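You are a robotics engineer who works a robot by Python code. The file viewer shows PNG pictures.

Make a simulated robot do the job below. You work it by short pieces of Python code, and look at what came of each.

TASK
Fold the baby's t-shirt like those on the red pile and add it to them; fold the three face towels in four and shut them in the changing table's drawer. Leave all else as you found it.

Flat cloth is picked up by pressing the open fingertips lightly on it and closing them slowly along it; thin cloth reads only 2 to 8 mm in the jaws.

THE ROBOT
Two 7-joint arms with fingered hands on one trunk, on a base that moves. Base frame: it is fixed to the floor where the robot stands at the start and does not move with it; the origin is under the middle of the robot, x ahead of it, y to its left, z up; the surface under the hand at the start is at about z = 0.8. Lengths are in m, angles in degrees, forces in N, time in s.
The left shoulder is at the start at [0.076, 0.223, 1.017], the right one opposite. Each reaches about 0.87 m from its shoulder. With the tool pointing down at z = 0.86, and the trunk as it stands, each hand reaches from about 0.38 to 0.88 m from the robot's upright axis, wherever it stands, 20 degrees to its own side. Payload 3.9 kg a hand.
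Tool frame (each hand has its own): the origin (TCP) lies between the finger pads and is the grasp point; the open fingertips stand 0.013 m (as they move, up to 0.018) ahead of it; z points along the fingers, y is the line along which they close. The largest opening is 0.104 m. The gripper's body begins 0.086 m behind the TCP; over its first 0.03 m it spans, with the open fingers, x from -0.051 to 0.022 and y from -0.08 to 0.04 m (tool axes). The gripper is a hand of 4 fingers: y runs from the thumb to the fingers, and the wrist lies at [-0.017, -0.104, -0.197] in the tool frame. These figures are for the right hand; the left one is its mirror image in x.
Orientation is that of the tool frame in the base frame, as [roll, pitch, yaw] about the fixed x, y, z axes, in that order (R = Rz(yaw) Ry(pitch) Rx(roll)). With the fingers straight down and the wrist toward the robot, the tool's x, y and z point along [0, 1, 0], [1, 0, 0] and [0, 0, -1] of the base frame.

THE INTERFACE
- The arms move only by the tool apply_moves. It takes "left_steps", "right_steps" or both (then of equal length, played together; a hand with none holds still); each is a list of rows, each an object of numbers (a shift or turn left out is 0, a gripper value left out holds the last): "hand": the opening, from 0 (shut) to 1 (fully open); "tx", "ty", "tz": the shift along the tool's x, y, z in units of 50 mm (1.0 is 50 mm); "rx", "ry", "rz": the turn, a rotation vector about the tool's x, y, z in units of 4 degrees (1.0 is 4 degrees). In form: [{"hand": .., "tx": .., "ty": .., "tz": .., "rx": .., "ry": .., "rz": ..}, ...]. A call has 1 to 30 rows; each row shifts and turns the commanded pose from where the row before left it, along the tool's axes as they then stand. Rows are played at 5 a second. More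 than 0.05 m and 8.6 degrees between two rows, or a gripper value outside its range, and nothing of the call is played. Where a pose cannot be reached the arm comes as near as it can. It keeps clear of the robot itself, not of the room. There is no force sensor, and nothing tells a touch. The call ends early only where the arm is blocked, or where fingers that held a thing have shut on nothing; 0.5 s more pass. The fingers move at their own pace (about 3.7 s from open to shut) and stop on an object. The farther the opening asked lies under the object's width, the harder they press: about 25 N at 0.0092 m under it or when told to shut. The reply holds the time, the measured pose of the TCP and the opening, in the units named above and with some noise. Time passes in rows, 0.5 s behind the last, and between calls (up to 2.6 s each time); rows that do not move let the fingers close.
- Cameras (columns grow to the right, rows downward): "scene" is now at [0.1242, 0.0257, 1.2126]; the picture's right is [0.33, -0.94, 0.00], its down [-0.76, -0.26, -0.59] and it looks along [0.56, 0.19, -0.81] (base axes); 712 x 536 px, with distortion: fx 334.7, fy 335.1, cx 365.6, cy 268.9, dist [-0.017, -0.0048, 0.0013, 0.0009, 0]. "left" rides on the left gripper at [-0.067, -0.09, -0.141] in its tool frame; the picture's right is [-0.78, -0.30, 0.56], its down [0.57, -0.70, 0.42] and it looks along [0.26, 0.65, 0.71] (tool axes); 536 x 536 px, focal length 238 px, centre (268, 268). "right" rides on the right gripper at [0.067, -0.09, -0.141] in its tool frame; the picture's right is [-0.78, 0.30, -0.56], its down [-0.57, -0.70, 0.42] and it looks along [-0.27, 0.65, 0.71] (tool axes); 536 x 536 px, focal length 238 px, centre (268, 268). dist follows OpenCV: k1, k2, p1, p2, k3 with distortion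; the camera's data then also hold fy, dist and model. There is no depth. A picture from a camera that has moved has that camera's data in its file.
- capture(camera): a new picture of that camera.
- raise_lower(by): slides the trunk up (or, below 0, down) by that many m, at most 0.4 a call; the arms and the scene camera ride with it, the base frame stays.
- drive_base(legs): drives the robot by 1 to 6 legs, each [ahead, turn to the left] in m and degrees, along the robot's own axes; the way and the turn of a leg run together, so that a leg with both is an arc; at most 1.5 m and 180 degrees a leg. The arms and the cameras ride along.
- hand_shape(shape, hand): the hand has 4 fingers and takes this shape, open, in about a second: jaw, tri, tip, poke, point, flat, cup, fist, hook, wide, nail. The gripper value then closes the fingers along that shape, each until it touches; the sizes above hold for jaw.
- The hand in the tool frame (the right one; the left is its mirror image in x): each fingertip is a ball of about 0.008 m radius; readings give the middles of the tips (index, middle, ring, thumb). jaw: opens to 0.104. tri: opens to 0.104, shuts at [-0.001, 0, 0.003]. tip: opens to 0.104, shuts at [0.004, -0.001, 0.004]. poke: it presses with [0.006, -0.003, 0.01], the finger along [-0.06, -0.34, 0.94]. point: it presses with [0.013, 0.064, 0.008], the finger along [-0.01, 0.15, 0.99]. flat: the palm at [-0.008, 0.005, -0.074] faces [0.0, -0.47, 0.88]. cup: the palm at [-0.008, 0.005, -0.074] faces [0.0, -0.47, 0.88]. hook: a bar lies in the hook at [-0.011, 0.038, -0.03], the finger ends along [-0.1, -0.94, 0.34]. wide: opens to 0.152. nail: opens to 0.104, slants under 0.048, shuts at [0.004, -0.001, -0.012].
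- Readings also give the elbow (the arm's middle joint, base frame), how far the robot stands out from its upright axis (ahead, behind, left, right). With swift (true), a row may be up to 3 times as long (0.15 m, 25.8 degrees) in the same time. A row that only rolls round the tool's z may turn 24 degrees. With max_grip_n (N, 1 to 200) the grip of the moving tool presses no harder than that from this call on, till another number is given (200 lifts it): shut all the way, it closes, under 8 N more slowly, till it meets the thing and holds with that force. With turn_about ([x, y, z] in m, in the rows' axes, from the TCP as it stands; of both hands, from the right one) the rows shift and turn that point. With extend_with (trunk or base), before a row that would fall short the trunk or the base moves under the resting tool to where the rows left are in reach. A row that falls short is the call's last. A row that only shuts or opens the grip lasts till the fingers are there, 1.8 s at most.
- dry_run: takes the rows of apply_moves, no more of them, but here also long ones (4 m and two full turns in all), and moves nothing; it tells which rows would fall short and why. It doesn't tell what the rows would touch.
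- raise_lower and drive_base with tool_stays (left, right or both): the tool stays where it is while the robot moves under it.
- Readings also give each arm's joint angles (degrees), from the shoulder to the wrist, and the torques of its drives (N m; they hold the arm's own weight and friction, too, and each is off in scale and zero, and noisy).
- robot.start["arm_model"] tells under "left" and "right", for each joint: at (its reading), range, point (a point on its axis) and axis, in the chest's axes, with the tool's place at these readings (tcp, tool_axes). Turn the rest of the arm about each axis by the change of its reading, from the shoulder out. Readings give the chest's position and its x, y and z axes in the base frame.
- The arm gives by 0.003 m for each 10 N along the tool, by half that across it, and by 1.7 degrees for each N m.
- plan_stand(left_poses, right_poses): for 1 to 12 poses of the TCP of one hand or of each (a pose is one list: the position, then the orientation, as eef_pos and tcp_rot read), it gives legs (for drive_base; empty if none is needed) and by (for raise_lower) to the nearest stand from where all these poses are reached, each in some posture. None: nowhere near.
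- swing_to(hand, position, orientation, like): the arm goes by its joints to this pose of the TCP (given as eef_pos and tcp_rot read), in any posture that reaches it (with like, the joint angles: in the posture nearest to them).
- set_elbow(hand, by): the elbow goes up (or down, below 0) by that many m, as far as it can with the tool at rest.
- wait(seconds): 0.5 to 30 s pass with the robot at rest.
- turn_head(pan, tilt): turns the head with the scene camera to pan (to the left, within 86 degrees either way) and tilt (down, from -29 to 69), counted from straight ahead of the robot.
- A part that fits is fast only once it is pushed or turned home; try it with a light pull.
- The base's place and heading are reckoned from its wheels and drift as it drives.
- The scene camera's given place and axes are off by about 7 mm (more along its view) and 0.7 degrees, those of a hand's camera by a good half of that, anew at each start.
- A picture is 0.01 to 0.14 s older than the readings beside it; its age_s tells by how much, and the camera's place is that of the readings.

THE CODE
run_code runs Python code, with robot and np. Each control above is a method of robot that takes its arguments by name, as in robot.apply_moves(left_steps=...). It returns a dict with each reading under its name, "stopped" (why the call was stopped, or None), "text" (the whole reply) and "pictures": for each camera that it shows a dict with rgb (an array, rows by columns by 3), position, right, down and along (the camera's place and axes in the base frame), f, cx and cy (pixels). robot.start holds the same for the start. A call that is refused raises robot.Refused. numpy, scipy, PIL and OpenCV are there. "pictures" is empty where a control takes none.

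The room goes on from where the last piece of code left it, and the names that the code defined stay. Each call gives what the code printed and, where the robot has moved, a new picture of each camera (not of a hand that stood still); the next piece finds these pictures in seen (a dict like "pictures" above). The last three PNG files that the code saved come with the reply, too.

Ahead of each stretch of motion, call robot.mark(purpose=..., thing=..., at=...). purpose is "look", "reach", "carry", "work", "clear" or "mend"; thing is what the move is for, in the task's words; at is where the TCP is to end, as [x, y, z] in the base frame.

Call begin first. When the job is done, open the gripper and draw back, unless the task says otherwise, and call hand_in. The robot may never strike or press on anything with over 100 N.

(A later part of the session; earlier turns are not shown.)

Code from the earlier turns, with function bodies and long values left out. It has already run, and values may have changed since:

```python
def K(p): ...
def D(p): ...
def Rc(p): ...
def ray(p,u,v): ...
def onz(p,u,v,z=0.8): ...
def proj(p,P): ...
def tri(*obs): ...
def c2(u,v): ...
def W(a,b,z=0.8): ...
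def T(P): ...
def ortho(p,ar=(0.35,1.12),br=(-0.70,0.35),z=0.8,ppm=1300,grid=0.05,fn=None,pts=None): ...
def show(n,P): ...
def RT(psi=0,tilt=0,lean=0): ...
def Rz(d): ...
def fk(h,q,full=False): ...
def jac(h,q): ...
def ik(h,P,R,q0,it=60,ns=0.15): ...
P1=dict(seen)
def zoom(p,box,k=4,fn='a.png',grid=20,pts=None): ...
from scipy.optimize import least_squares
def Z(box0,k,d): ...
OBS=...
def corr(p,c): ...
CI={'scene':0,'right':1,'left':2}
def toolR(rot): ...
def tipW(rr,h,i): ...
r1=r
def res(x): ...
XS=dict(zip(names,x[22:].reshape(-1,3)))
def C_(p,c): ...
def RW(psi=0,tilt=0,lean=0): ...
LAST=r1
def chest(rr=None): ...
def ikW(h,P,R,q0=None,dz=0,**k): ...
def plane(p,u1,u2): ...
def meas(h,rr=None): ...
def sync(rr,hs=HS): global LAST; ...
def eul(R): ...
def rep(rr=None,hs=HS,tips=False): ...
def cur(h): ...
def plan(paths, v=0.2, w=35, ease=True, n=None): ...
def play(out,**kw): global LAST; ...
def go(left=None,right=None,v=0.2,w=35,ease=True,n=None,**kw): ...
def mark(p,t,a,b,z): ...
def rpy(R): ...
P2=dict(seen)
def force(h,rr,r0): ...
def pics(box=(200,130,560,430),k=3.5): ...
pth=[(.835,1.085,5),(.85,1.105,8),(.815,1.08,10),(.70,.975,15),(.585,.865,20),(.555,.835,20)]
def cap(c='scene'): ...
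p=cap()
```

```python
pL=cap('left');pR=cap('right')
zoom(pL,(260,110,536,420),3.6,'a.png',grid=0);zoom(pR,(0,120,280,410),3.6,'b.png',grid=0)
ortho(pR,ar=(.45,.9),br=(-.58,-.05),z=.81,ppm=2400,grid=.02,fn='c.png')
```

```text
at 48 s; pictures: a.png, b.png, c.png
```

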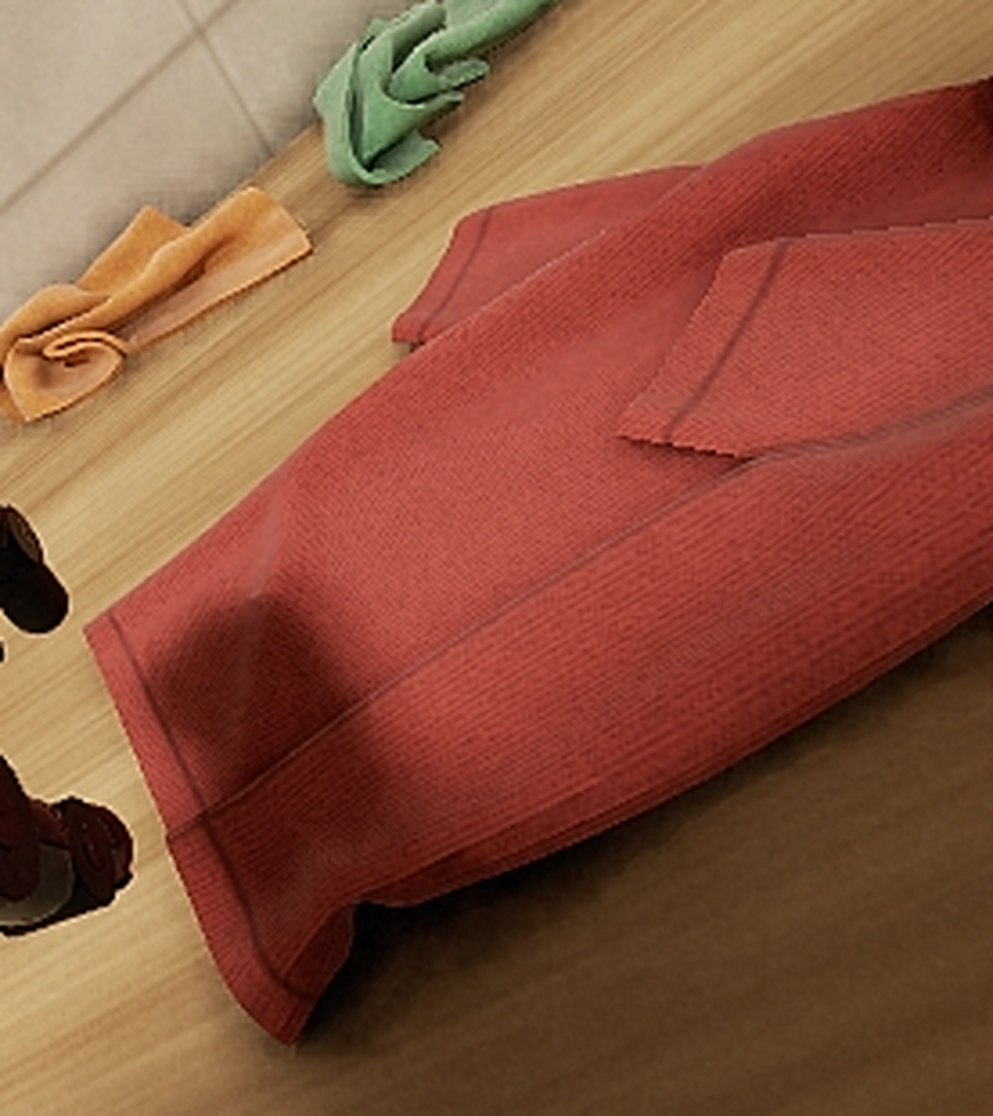

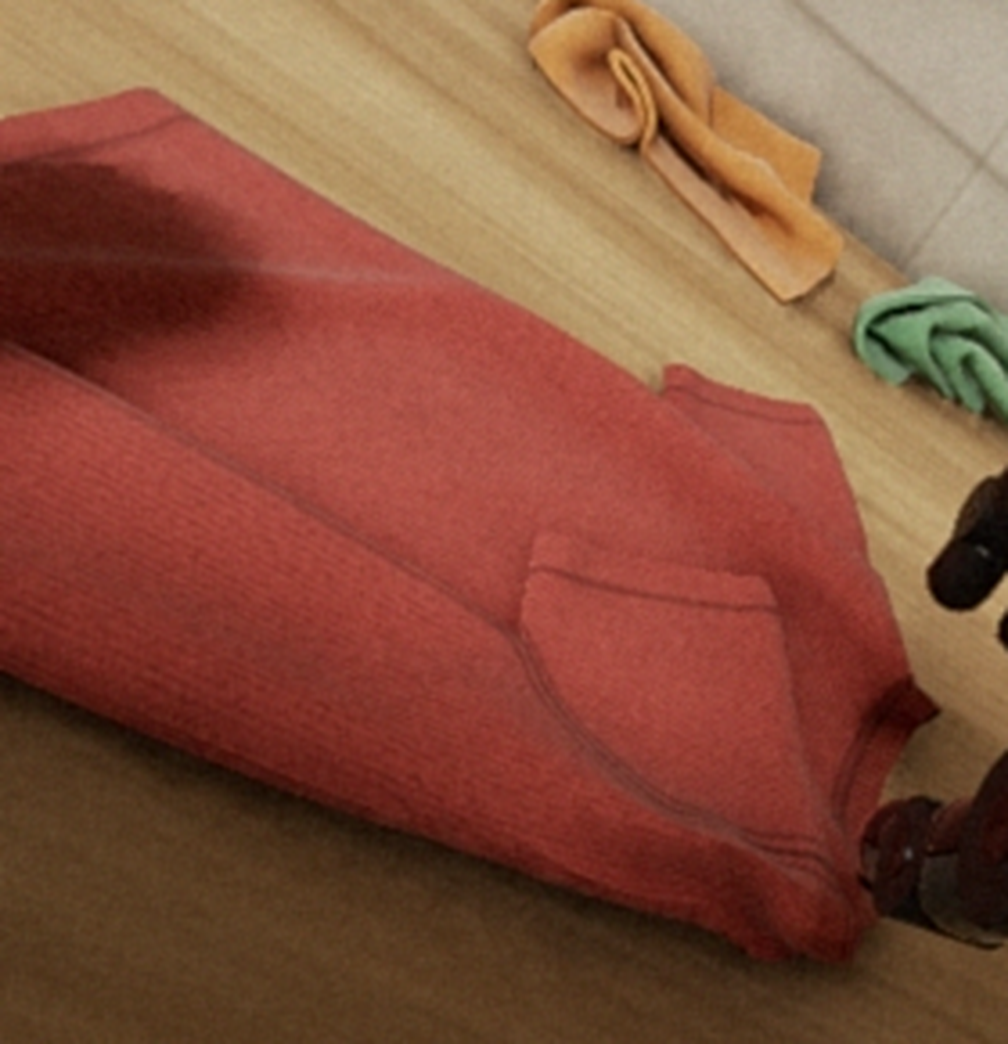

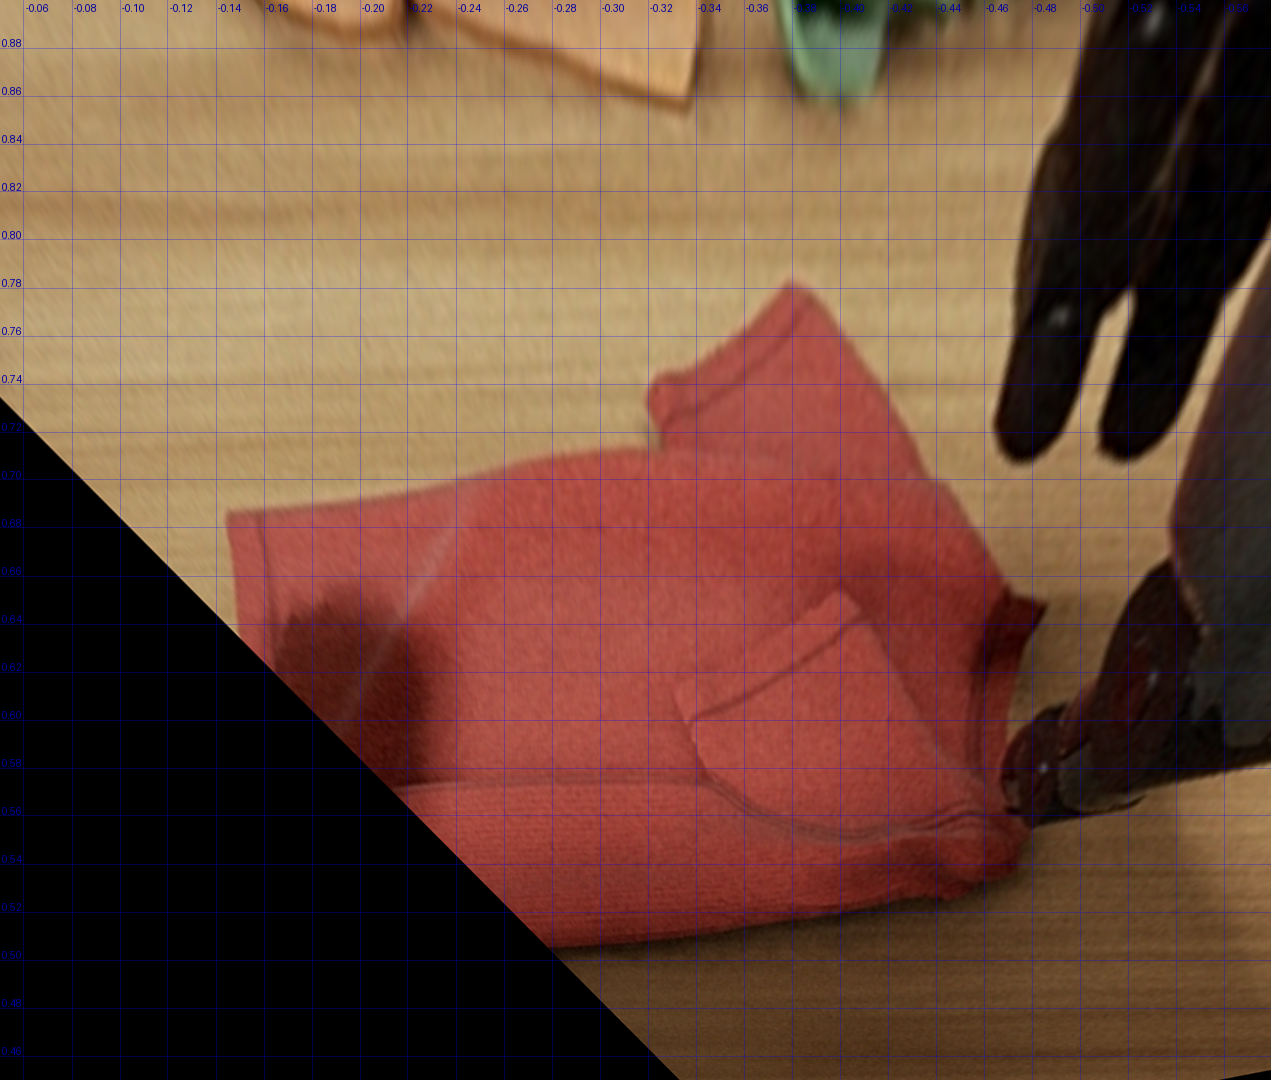

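```python
P3={c:robot.capture(camera=c)['pictures'][c] for c in('scene','left','right')}
def sp(a,b,z=.808): return tuple(proj(p,W(a,b,z))[0])
OBS=OBS[:6]+[('right',1,P2['right'],dict(af=(191,237),cfi=(195,205),oc=(220,191),nf=(285,399))),
('left',1,P2['left'],dict(af=(415,183),cfi=(376,175),oc=(361,154))),
('right',1,P3['right'],Z((0,120),3.6,dict(h2=(148,88),s2=(815,405),oc=(787,300),si=(538,532),so=(767,577)))),
('left',1,P3['left'],Z((260,110),3.6,dict(h2=(84,628),s2=(463,215),oc=(313,253),si=(618,436),so=(732,250)))),
('scene',1,P3['scene'],dict(h2=sp(.711,-.133),s2=sp(.802,-.382),si=sp(.626,-.33),so=sp(.666,-.402))),
('scene',1,P1['scene'],{})]
names=sorted({n for o in OBS for n in o[3]})
X0={n:XS[n] if n in XS else onz(P3['scene'],*OBS[10][3][n],.805) for n in names}
hv=[i for i,o in enumerate(OBS) if o[0]!='scene']
TIPOBS=[(tipW(r1,'left',0),(166,204.5)),(tipW(r1,'left',1),(152.5,204.7)),(tipW(r1,'left',2),(137.6,203.3)),(tipW(r1,'right',2),(430.3,172.5)),(tipW(r1,'right',0),(399.5,174.3))]
def res(x):
    C=x[:18].reshape(3,6);bs=x[18:21];zs=x[21];E=x[22:22+6*len(hv)].reshape(-1,6);X=dict(zip(names,x[22+6*len(hv):].reshape(-1,3)));o=[]
    for i,(c,ep,p_,d) in enumerate(OBS):
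        q=corr(p_,C[CI[c]]+(E[hv.index(i)] if i in hv else 0))
        for n,uv in d.items():
            P=X[n]
            if ep==0: P=Rz(np.degrees(bs[2]))@P+[bs[0],bs[1],0]
            o+=list((proj(q,P)[0]-uv)/0.8)
    q=corr(P1['scene'],C[0])
    for P,uv in TIPOBS: o+=list((proj(q,P)[0]-uv)/3)
    for n in names:
        if n in('BL','BR','FR'): o.append((X[n][2]-(zs-0.004))/0.003)
        elif n not in('ps','oc','si','so'): o.append((X[n][2]-zs)/0.0015)
    o+=[(zs-.8045)/.001]+list(C[0,:3]/0.008)+list(C[0,3:]/[.004,.004,.007])+list(C[1:,:3].ravel()/0.006)+list(C[1:,3:].ravel()/0.0035)+list(bs/[.01,.01,.02])+list((E/[.003,.003,.003,.0015,.0015,.0015]).ravel())
    return np.array(o)
sol=least_squares(res,np.r_[np.zeros(21),.805,np.zeros(6*len(hv)),np.array([X0[n] for n in names]).ravel()])
x=sol.x;print('rms',np.sqrt(np.mean(sol.fun**2)));CAL={c:x[:18].reshape(3,6)[i] for c,i in CI.items()}
print({c:(np.degrees(v[:3]).round(2),v[3:].round(4)) for c,v in CAL.items()});print('base',x[18:21],'zs',x[21])
XS=dict(zip(names,x[22+6*len(hv):].reshape(-1,3)))
for n in names: print(n,T(XS[n]).round(4))
for c,ep,p_,d in OBS[8:11]: print(c,T(onz(C_(p_,c),*d['h2'],.804)).round(4),T(onz(C_(p_,c),*d['s2'],.804)).round(4))
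```

```text
rms 0.5263576079489274
{'scene': (array([-0.45,  0.03,  0.06]), array([ 0.0007, -0.0011, -0.0005])), 'right': (array([ 0.38,  0.5 , -0.12]), array([ 0.0015, -0.0004,  0.0048])), 'left': (array([ 0.04, -0.03, -0.2 ]), array([ 0.0014,  0.0022, -0.0045]))}
base [-0.00454683 -0.00565421  0.01217818] zs 0.8044626185112943
BL [1.0657 0.2497 0.799 ]
BR [ 1.0639 -0.6193  0.8005]
FR [ 0.4374 -0.6191  0.8005]
af [ 0.8089 -0.3443  0.8036]
an [ 0.5365 -0.3447  0.8046]
cfi [ 0.8449 -0.3282  0.8051]
cni [ 0.5013 -0.3289  0.8049]
cno [ 0.4554 -0.4023  0.8049]
h2 [ 0.7088 -0.1323  0.8038]
hf [ 0.8068 -0.1386  0.804 ]
hn [ 0.5382 -0.1374  0.8043]
nf [ 0.7204 -0.4947  0.8042]
nn [ 0.6254 -0.4941  0.8045]
oc [ 0.8879 -0.3371  0.8037]
ps [0.688  0.0891 0.8365]
s2 [ 0.804  -0.3831  0.8056]
si [ 0.6227 -0.3305  0.808 ]
so [ 0.6644 -0.4016  0.81  ]
sun [ 0.6723 -0.3535  0.8045]
right [ 0.6991 -0.1354  0.804 ] [ 0.8002 -0.381   0.804 ]
left [ 0.7108 -0.1303  0.804 ] [ 0.8111 -0.3834  0.804 ]
scene [ 0.7119 -0.132   0.804 ] [ 0.8031 -0.3823  0.804 ]
at 48 s; pictures: none, as the robot has not moved
```

```python
for h,P in(('left',(.62,-.175,.83)),('right',(.56,-.372,.83))):
    for t in (30,40):
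        q,e,m,pts=ikW(h,W(*P),RW(0,t));print(h,t,q.round(0),round(e,3),round(m),pts[3].round(2),pts[5].round(2))
mark('reach',"baby's t-shirt",.698,-.172,.811)
r=go(left=[(.66,-.172,.90,0,4,0,.34),(.698,-.172,.85,0,0,0,.32),(.698,-.172,.825,0,0,0,.32)],right=[(.72,-.385,.90,0,4,0,.38),(.773,-.371,.85,0,0,0,.36),(.773,-.371,.825,0,0,0,.36)],v=.18)
rep(tips=True)
def tips_on(h,c=None,box=None,k=3,fn='a.png',z=.804):
    c=c or h;p=cap(c);pts=[tipW(LAST,h,i) for i in range(4)];dn=[np.r_[q[:2],z] for q in pts]
    box=box or ((150,180,400,430) if c=='left' else (140,180,390,430))
    zoom(p,box,k,fn,grid=0,pts=np.vstack([proj(p,pts),proj(p,dn)]));return p
tips_on('left',fn='a.png');tips_on('right',fn='b.png')
```

```text
left 30 [-11.  24. -44.  99. -64. -40.  88.] 0.0 45 [0.17 0.05 1.01] [ 0.43 -0.16  0.95]
left 40 [-10.  27. -46.  93. -84. -42. 111.] 0.0 50 [0.18 0.07 1.02] [ 0.41 -0.16  0.91]
right 30 [-22.  25. -43. 104. -73. -38.  91.] 0.0 40 [ 0.11 -0.59  1.03] [ 0.37 -0.39  0.95]
right 40 [-17.  31. -48.  99. -89. -45. 114.] 0.0 45 [ 0.13 -0.62  1.03] [ 0.35 -0.39  0.91]
l t50.2 [ 0.6978 -0.1719  0.8256] [-0.  -0.1 -0. ] err [-0.2  0.1  0.6] w 0.0336 q [ 11  16 -37  94  -6 -64  45] tau [13.0, -1.15, 4.54, 7.87, -1.05, 0.41, 0.07] elb [0.29 0.01 1.01]
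   tips [[-0.0089, 0.0242, 0.0044], [0.0109, 0.0245, 0.0045], [0.032, 0.0249, -0.0005], [0.0001, -0.026, 0.0029]]
r t50.2 [ 0.7725 -0.3717  0.8248] [ 0.  -0.2 -0.4] err [-0.5 -0.7 -0.2] w 0.0375 q [ 23  11 -33  76  -2 -60  41] tau [17.87, -0.44, 5.11, 8.39, -1.6, 0.51, 0.13] elb [ 0.35 -0.52  1.03]
   tips [[0.0087, 0.0268, 0.0042], [-0.0109, 0.0267, 0.004], [-0.0319, 0.0282, 0.0002], [-0.0002, -0.0276, 0.0031]]
at 50 s; pictures: scene, right, left, a.png, b.png
```

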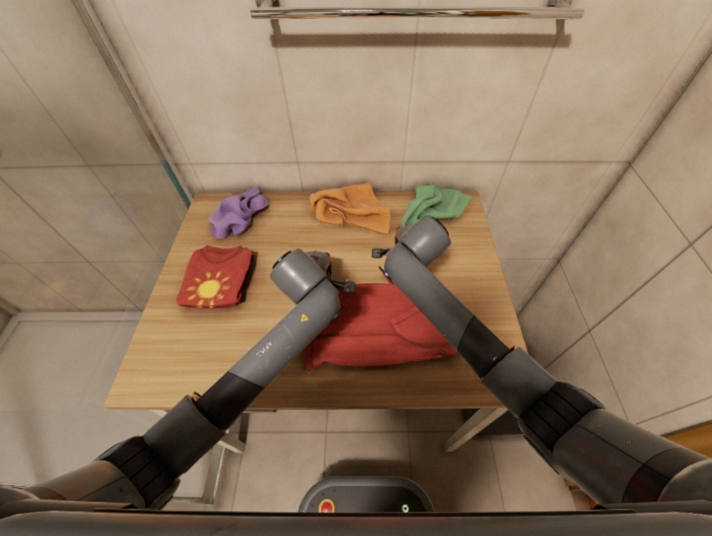

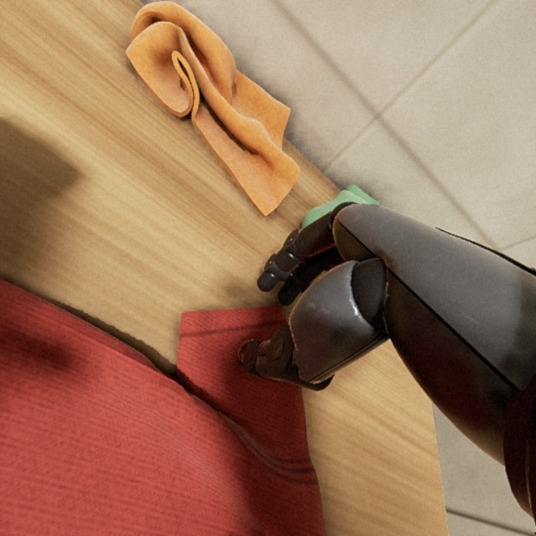

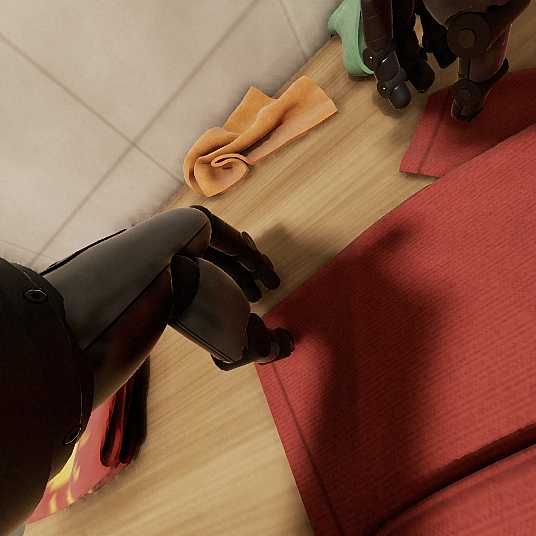

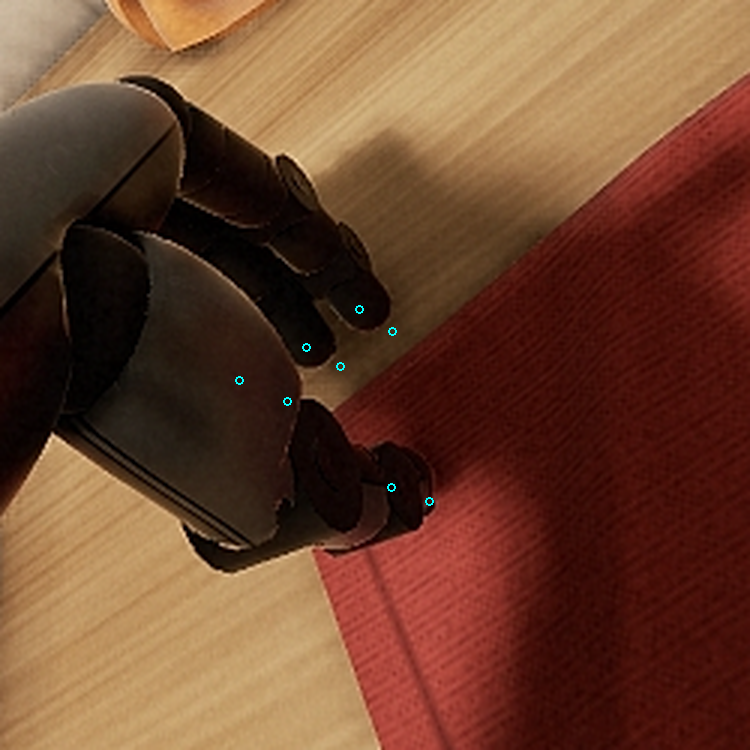

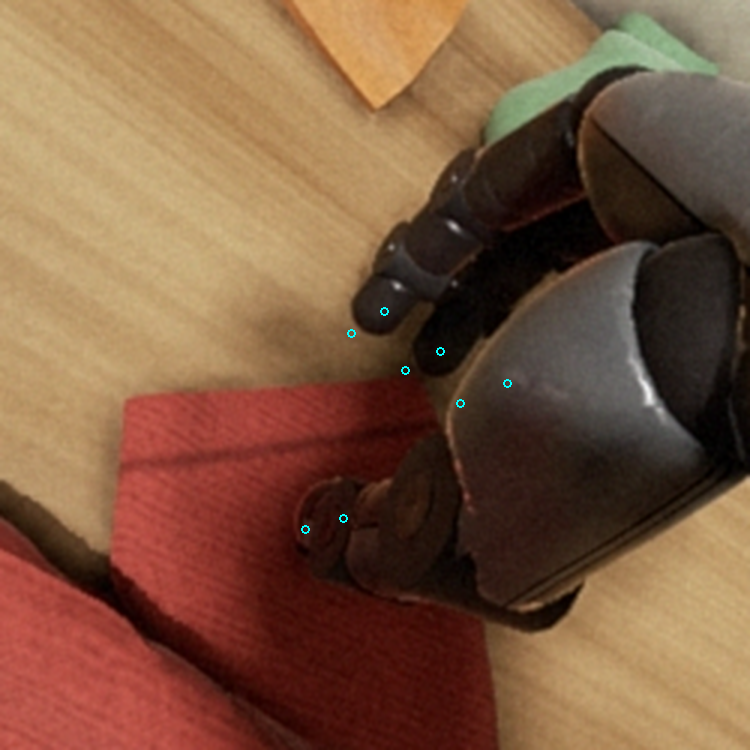

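```python
r=go(left=[(.696,-.172,.811)],right=[(.769,-.373,.8105)],v=.04);rep()
r=go(left=[(None,None,.811,None,None,None,0)],right=[(None,None,.8105,None,None,None,0)],n=8,ease=False);rep(tips=True)
tips_on('left',fn='a.png');tips_on('right',fn='b.png')
```

```text
l t51.2 [ 0.6962 -0.1718  0.814 ] [ 0.1  0.1 -0.1] err [0.2 0.2 3. ] w 0.0333 q [ 10  16 -37  92  -7 -62  46] tau [10.09, -1.29, 3.68, 6.32, -0.68, 0.1, 0.08] elb [0.29 0.01 1.01]
r t51.2 [ 0.7685 -0.373   0.8128] [ 0.1  0.1 -0.4] err [-0.5 -0.   2.3] w 0.0375 q [ 24  13 -36  75  -1 -57  44] tau [15.03, -0.02, 5.25, 6.72, -1.27, 0.2, 0.15] elb [ 0.35 -0.53  1.03]
l t53.5 [ 0.6956 -0.1719  0.8131] [ 0.1 -0.   0. ] err [-0.4  0.1  2.1] w 0.0057 q [ 10  16 -37  92  -7 -62  46] tau [11.6, -0.66, 4.51, 6.82, -0.83, 0.12, 0.01] elb [0.29 0.01 1.01]
   tips [[-0.0064, 0.0071, 0.0031], [0.0111, 0.0104, 0.0043], [0.0297, 0.0059, -0.0007], [-0.0005, 0.001, -0.0013]]
r t53.5 [ 0.7686 -0.3737  0.8116] [ 0.1 -0.  -0.4] err [-0.4 -0.7  1.1] w 0.0036 q [ 23  13 -36  75  -1 -57  44] tau [17.21, -0.28, 5.06, 7.64, -1.33, 0.27, 0.15] elb [ 0.35 -0.53  1.03]
   tips [[0.0071, 0.0075, 0.0023], [-0.0107, 0.0091, 0.0033], [-0.0296, 0.006, 0.0016], [-0.0014, 0.0021, -0.0015]]
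at 54 s; pictures: scene, right, left, a.png, b.png
```

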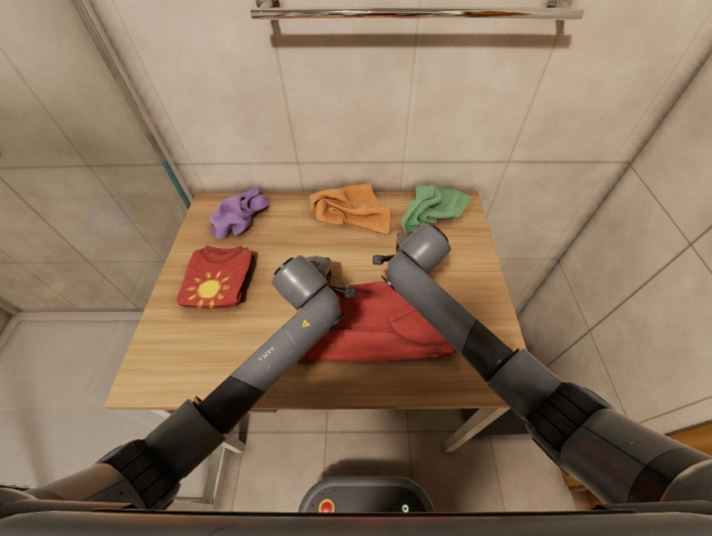

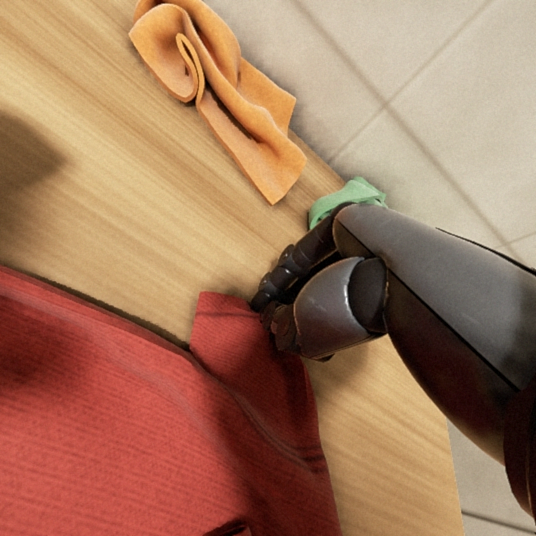

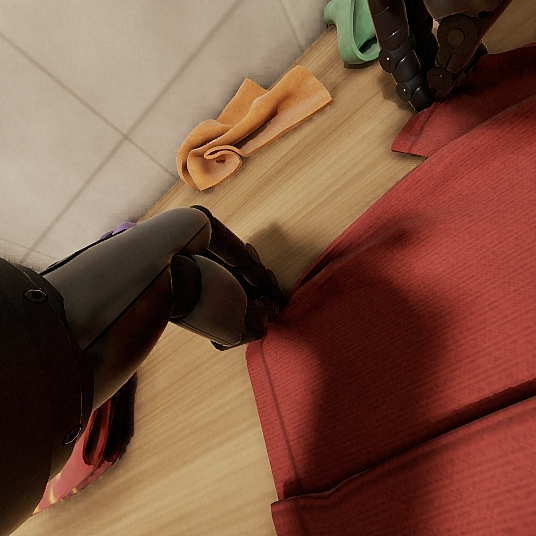

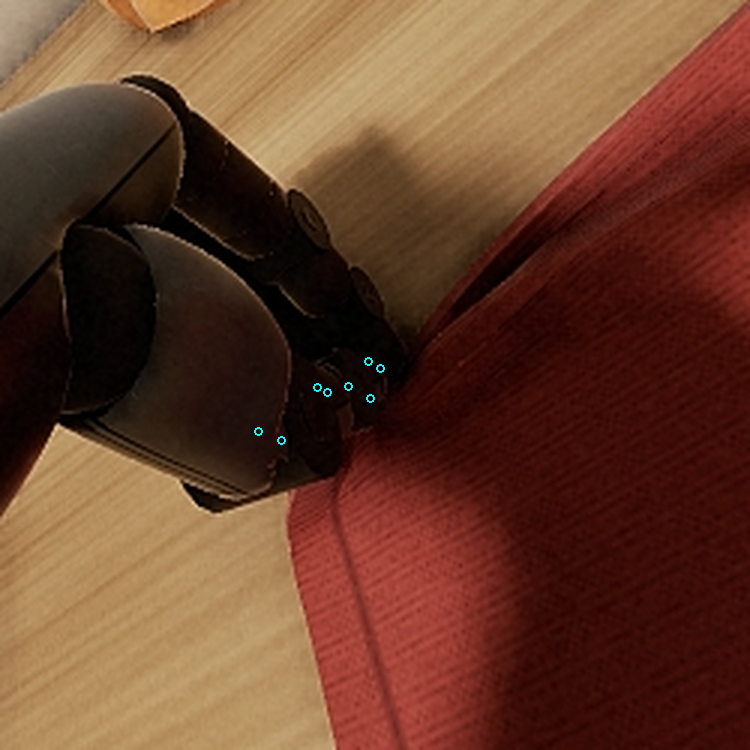

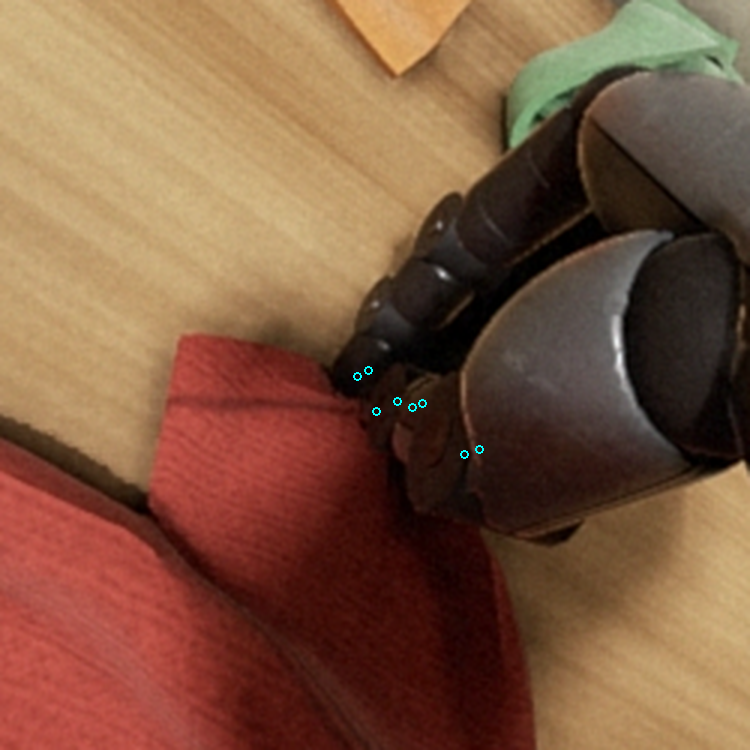

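```python
p=cap();ortho(p,ar=(.45,.9),br=(-.58,-.05),z=.808,ppm=2000,grid=.02,fn='a.png')
```

```text
at 54 s; pictures: a.png
```

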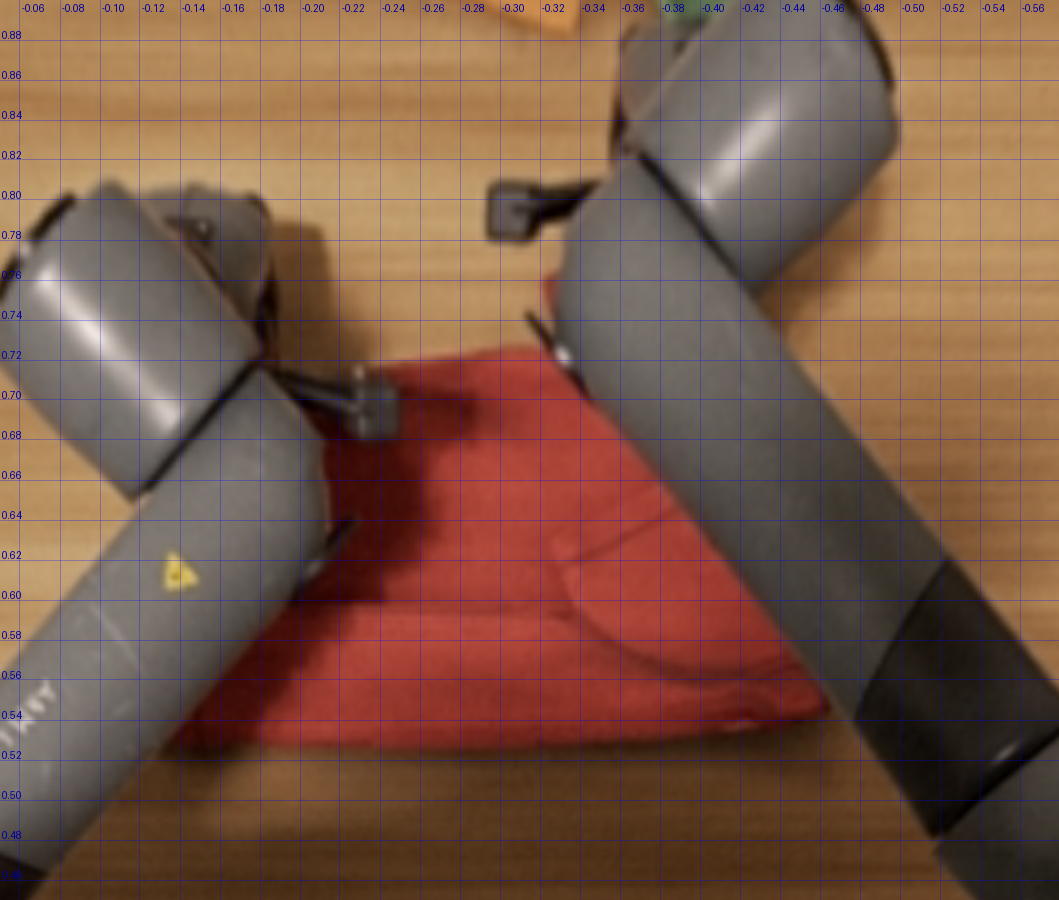

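```python
mark('work',"baby's t-shirt",.642,-.172,.83)
r=go(left=[(.69,-.172,.832,0,6),(.672,-.172,.846,0,16),(.652,-.172,.842,0,27),(.642,-.172,.831,0,35)],
     right=[(.752,-.373,.862,0,6),(.69,-.373,.903,0,14),(.618,-.373,.884,0,22),(.578,-.373,.838,0,28)],v=.09);rep()
p=cap();ortho(p,ar=(.45,.9),br=(-.58,-.05),z=.812,ppm=2000,grid=.02,fn='a.png')
```

```text
l t57.5 [ 0.642  -0.1722  0.8319] [ 0.2 35.   0. ] err [-0.  -0.2  0.9] w 0.0 q [-12  19 -37  93 -76 -34  96] tau [5.67, -0.82, 2.69, 8.3, -0.43, -0.16, 0.0] elb [0.16 0.03 1.01]
r t57.5 [ 0.5779 -0.3745  0.8384] [ 0.4 27.7 -0.7] err [-0.1 -1.5  0.4] w 0.0033 q [-21  22 -41 106 -64 -38  80] tau [2.29, -1.05, 1.93, 8.85, -1.14, 0.05, 0.13] elb [ 0.12 -0.58  1.02]
at 58 s; pictures: scene, right, left, a.png
```

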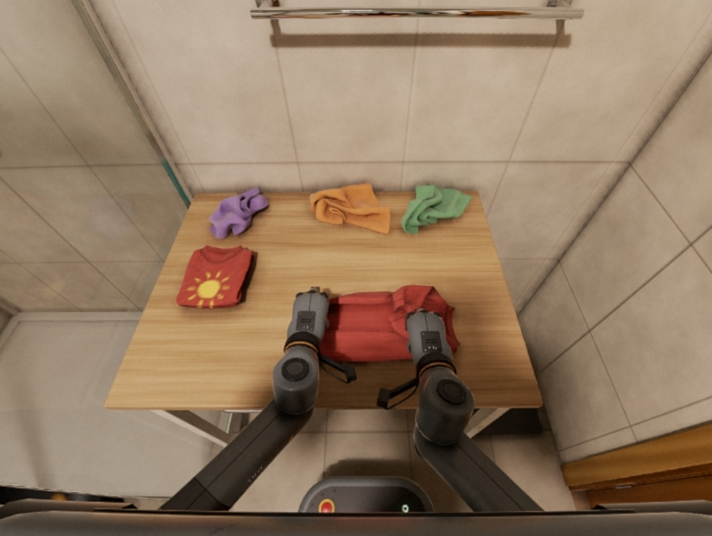

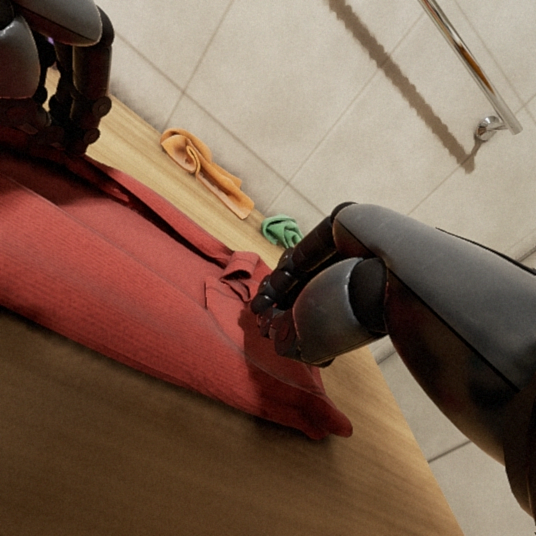

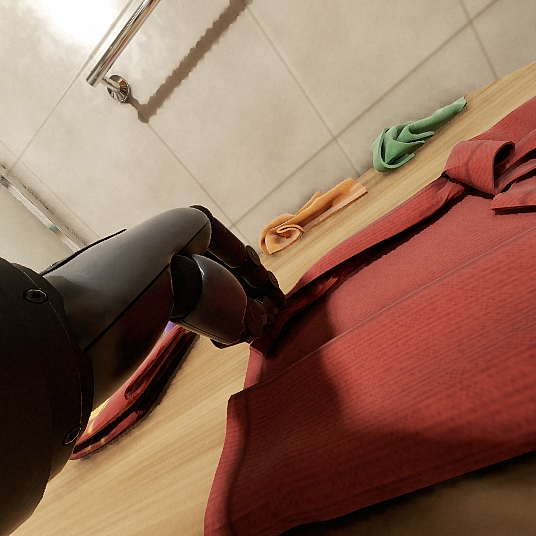

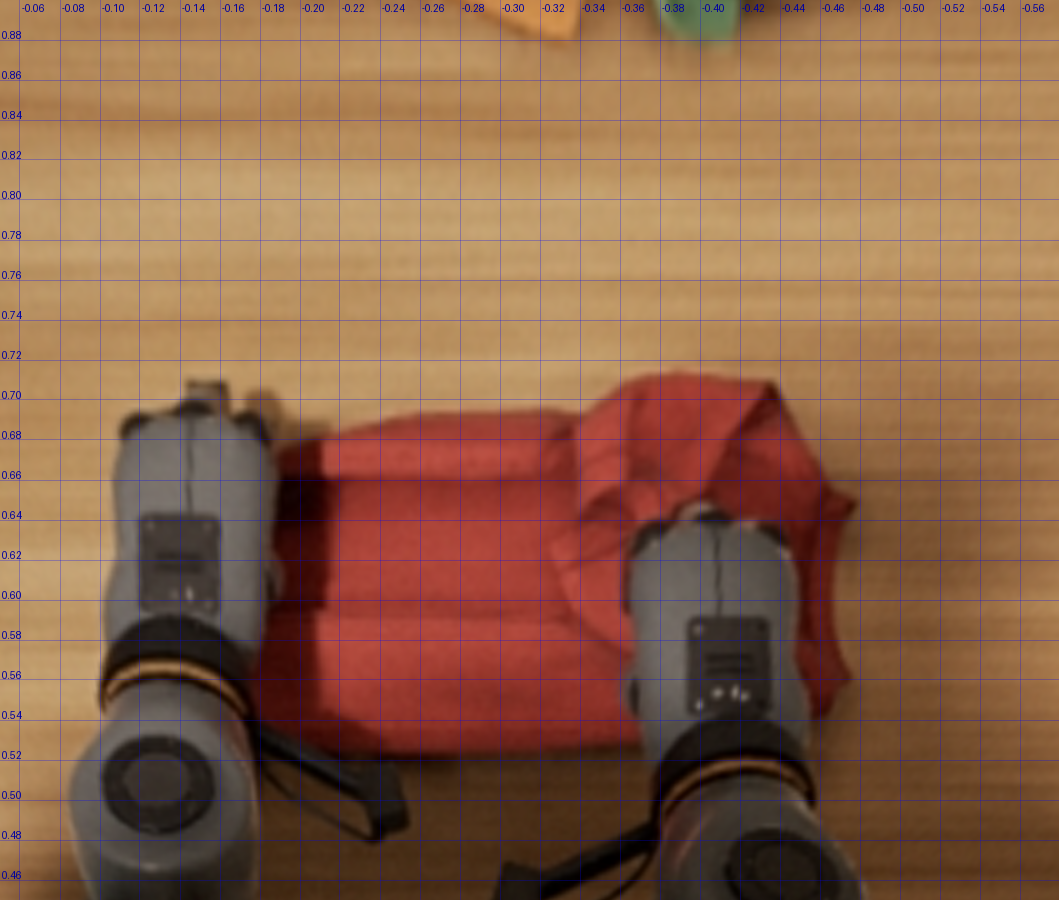

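```python
rep(tips=True)
pL=cap('left');pR=cap('right')
zoom(pL,(200,90,536,420),3.4,'a.png',grid=0);zoom(pR,(20,100,360,440),3.2,'b.png',grid=0)
zoom(p,(280,260,480,380),6,'c.png',grid=0)
```

```text
l t57.5 [ 0.642  -0.1722  0.8319] [ 0.2 35.   0. ] err [-0.  -0.2  0.9] w 0.0 q [-12  19 -37  93 -76 -34  96] tau [5.67, -0.82, 2.69, 8.3, -0.43, -0.16, 0.0] elb [0.16 0.03 1.01]
   tips [[-0.007, 0.0069, 0.0039], [0.0104, 0.0102, 0.0044], [0.0295, 0.002, 0.0018], [0.0005, 0.0015, -0.0003]]
r t57.5 [ 0.5779 -0.3745  0.8384] [ 0.4 27.7 -0.7] err [-0.1 -1.5  0.4] w 0.0033 q [-21  22 -41 106 -64 -38  80] tau [2.29, -1.05, 1.93, 8.85, -1.14, 0.05, 0.13] elb [ 0.12 -0.58  1.02]
   tips [[0.0062, 0.0061, 0.0041], [-0.0116, 0.0068, 0.0046], [-0.0299, 0.0038, 0.0006], [-0.0004, -0.0052, 0.0003]]
at 58 s; pictures: a.png, b.png, c.png
```

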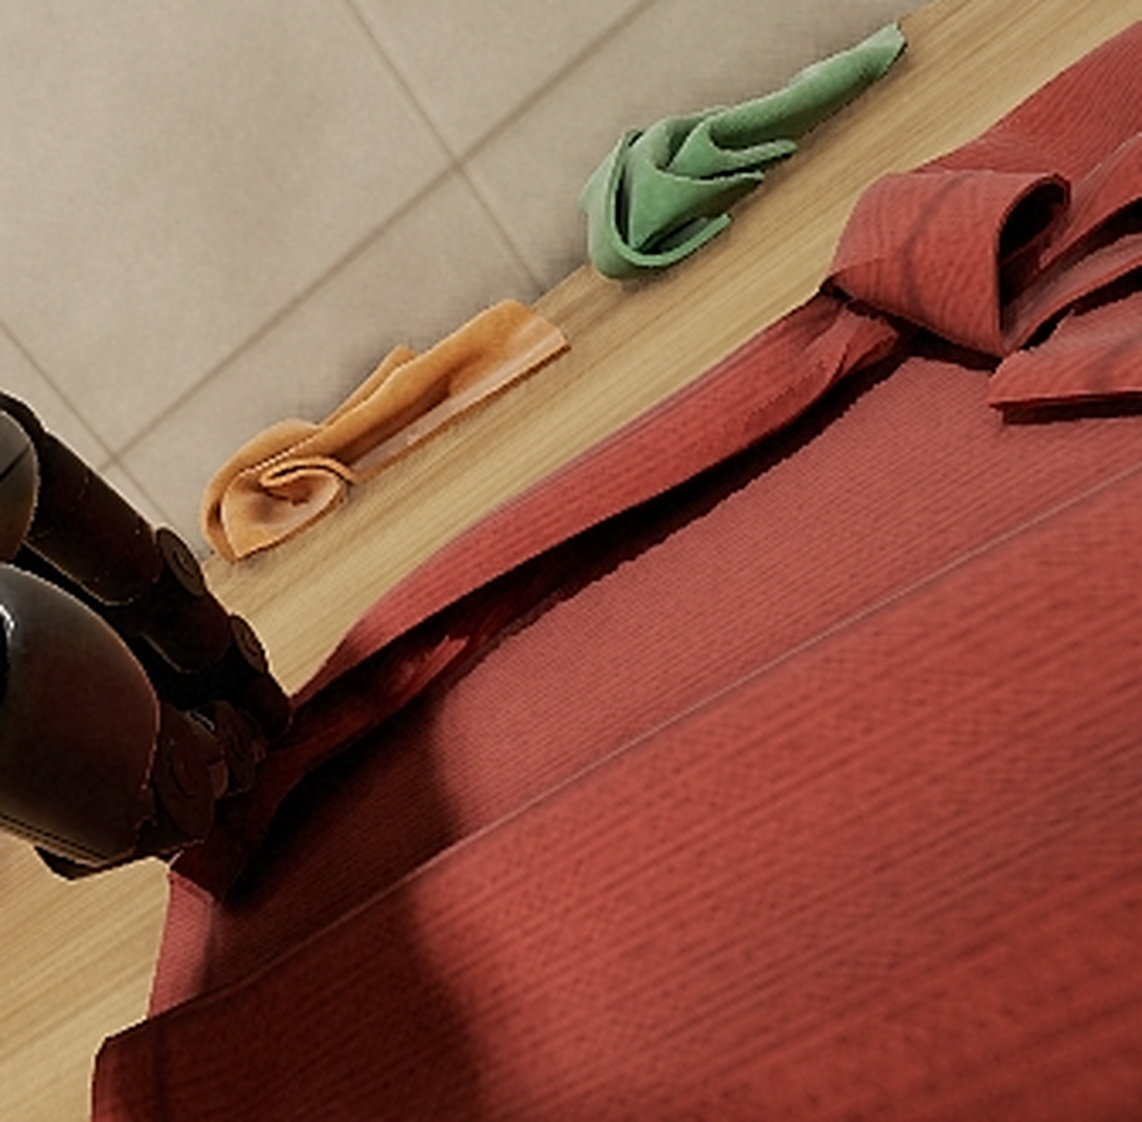

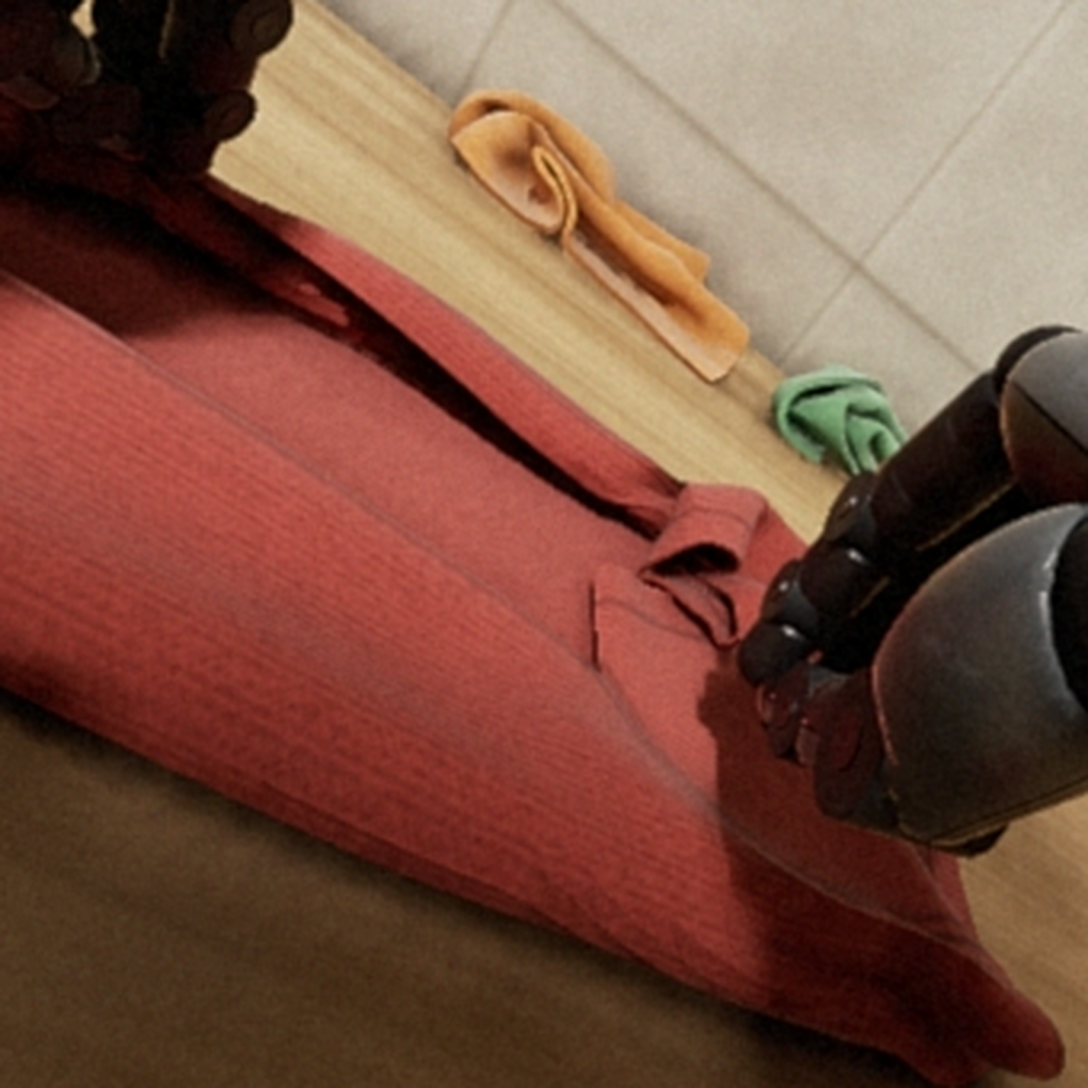

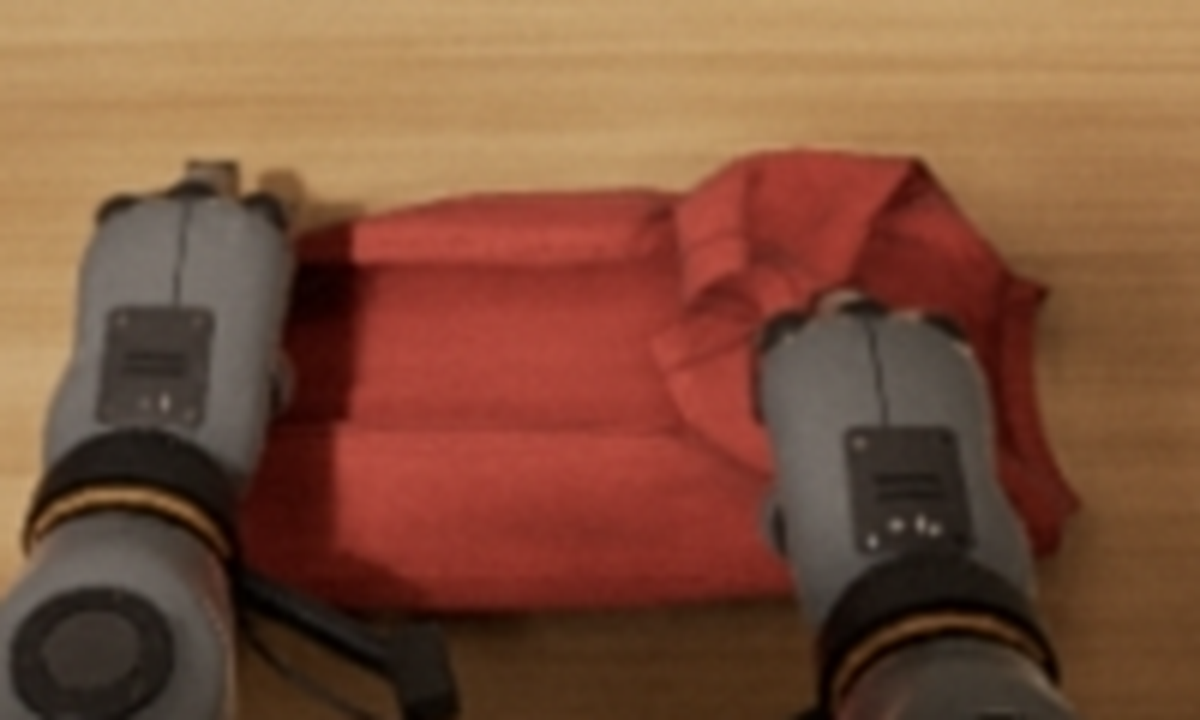

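```python
mark('mend',"baby's t-shirt",.62,-.41,.90)
r=go(left=[(.626,-.172,.834,0,35)],right=[(.60,-.43,.90,0,12,0,.5)],v=.07);rep(tips=True)
pL=cap('left');pR=cap('right');p=cap()
zoom(pL,(200,90,536,420),3.2,'a.png',grid=0);zoom(pR,(0,120,340,460),3.2,'b.png',grid=0)
ortho(p,ar=(.45,.8),br=(-.58,-.05),z=.812,ppm=2200,grid=.02,fn='c.png')
```

```text
l t60.0 [ 0.626  -0.1723  0.8353] [ 0.1 34.9  0.1] err [-0.  -0.3  1.3] w 0.0 q [-15  20 -38  96 -77 -34  95] tau [5.27, -1.02, 2.57, 8.0, -0.52, -0.19, 0.08] elb [0.15 0.03 1.01]
   tips [[-0.007, 0.0069, 0.0039], [0.0104, 0.0102, 0.0044], [0.0295, 0.002, 0.0018], [0.0005, 0.0015, -0.0003]]
r t60.0 [ 0.6    -0.4302  0.9013] [ 0.3 11.9 -0.2] err [ 0.  -0.2  1.3] w 0.0495 q [-12  32 -36 125 -18 -60  50] tau [6.02, 0.31, 5.23, 8.4, -1.6, 0.38, 0.15] elb [ 0.17 -0.63  1.03]
   tips [[0.0102, 0.0326, 0.0037], [-0.0105, 0.0339, 0.0041], [-0.0328, 0.0339, 0.0013], [-0.0013, -0.0354, 0.0036]]
at 60 s; pictures: scene, right, left, a.png, b.png, c.png
```

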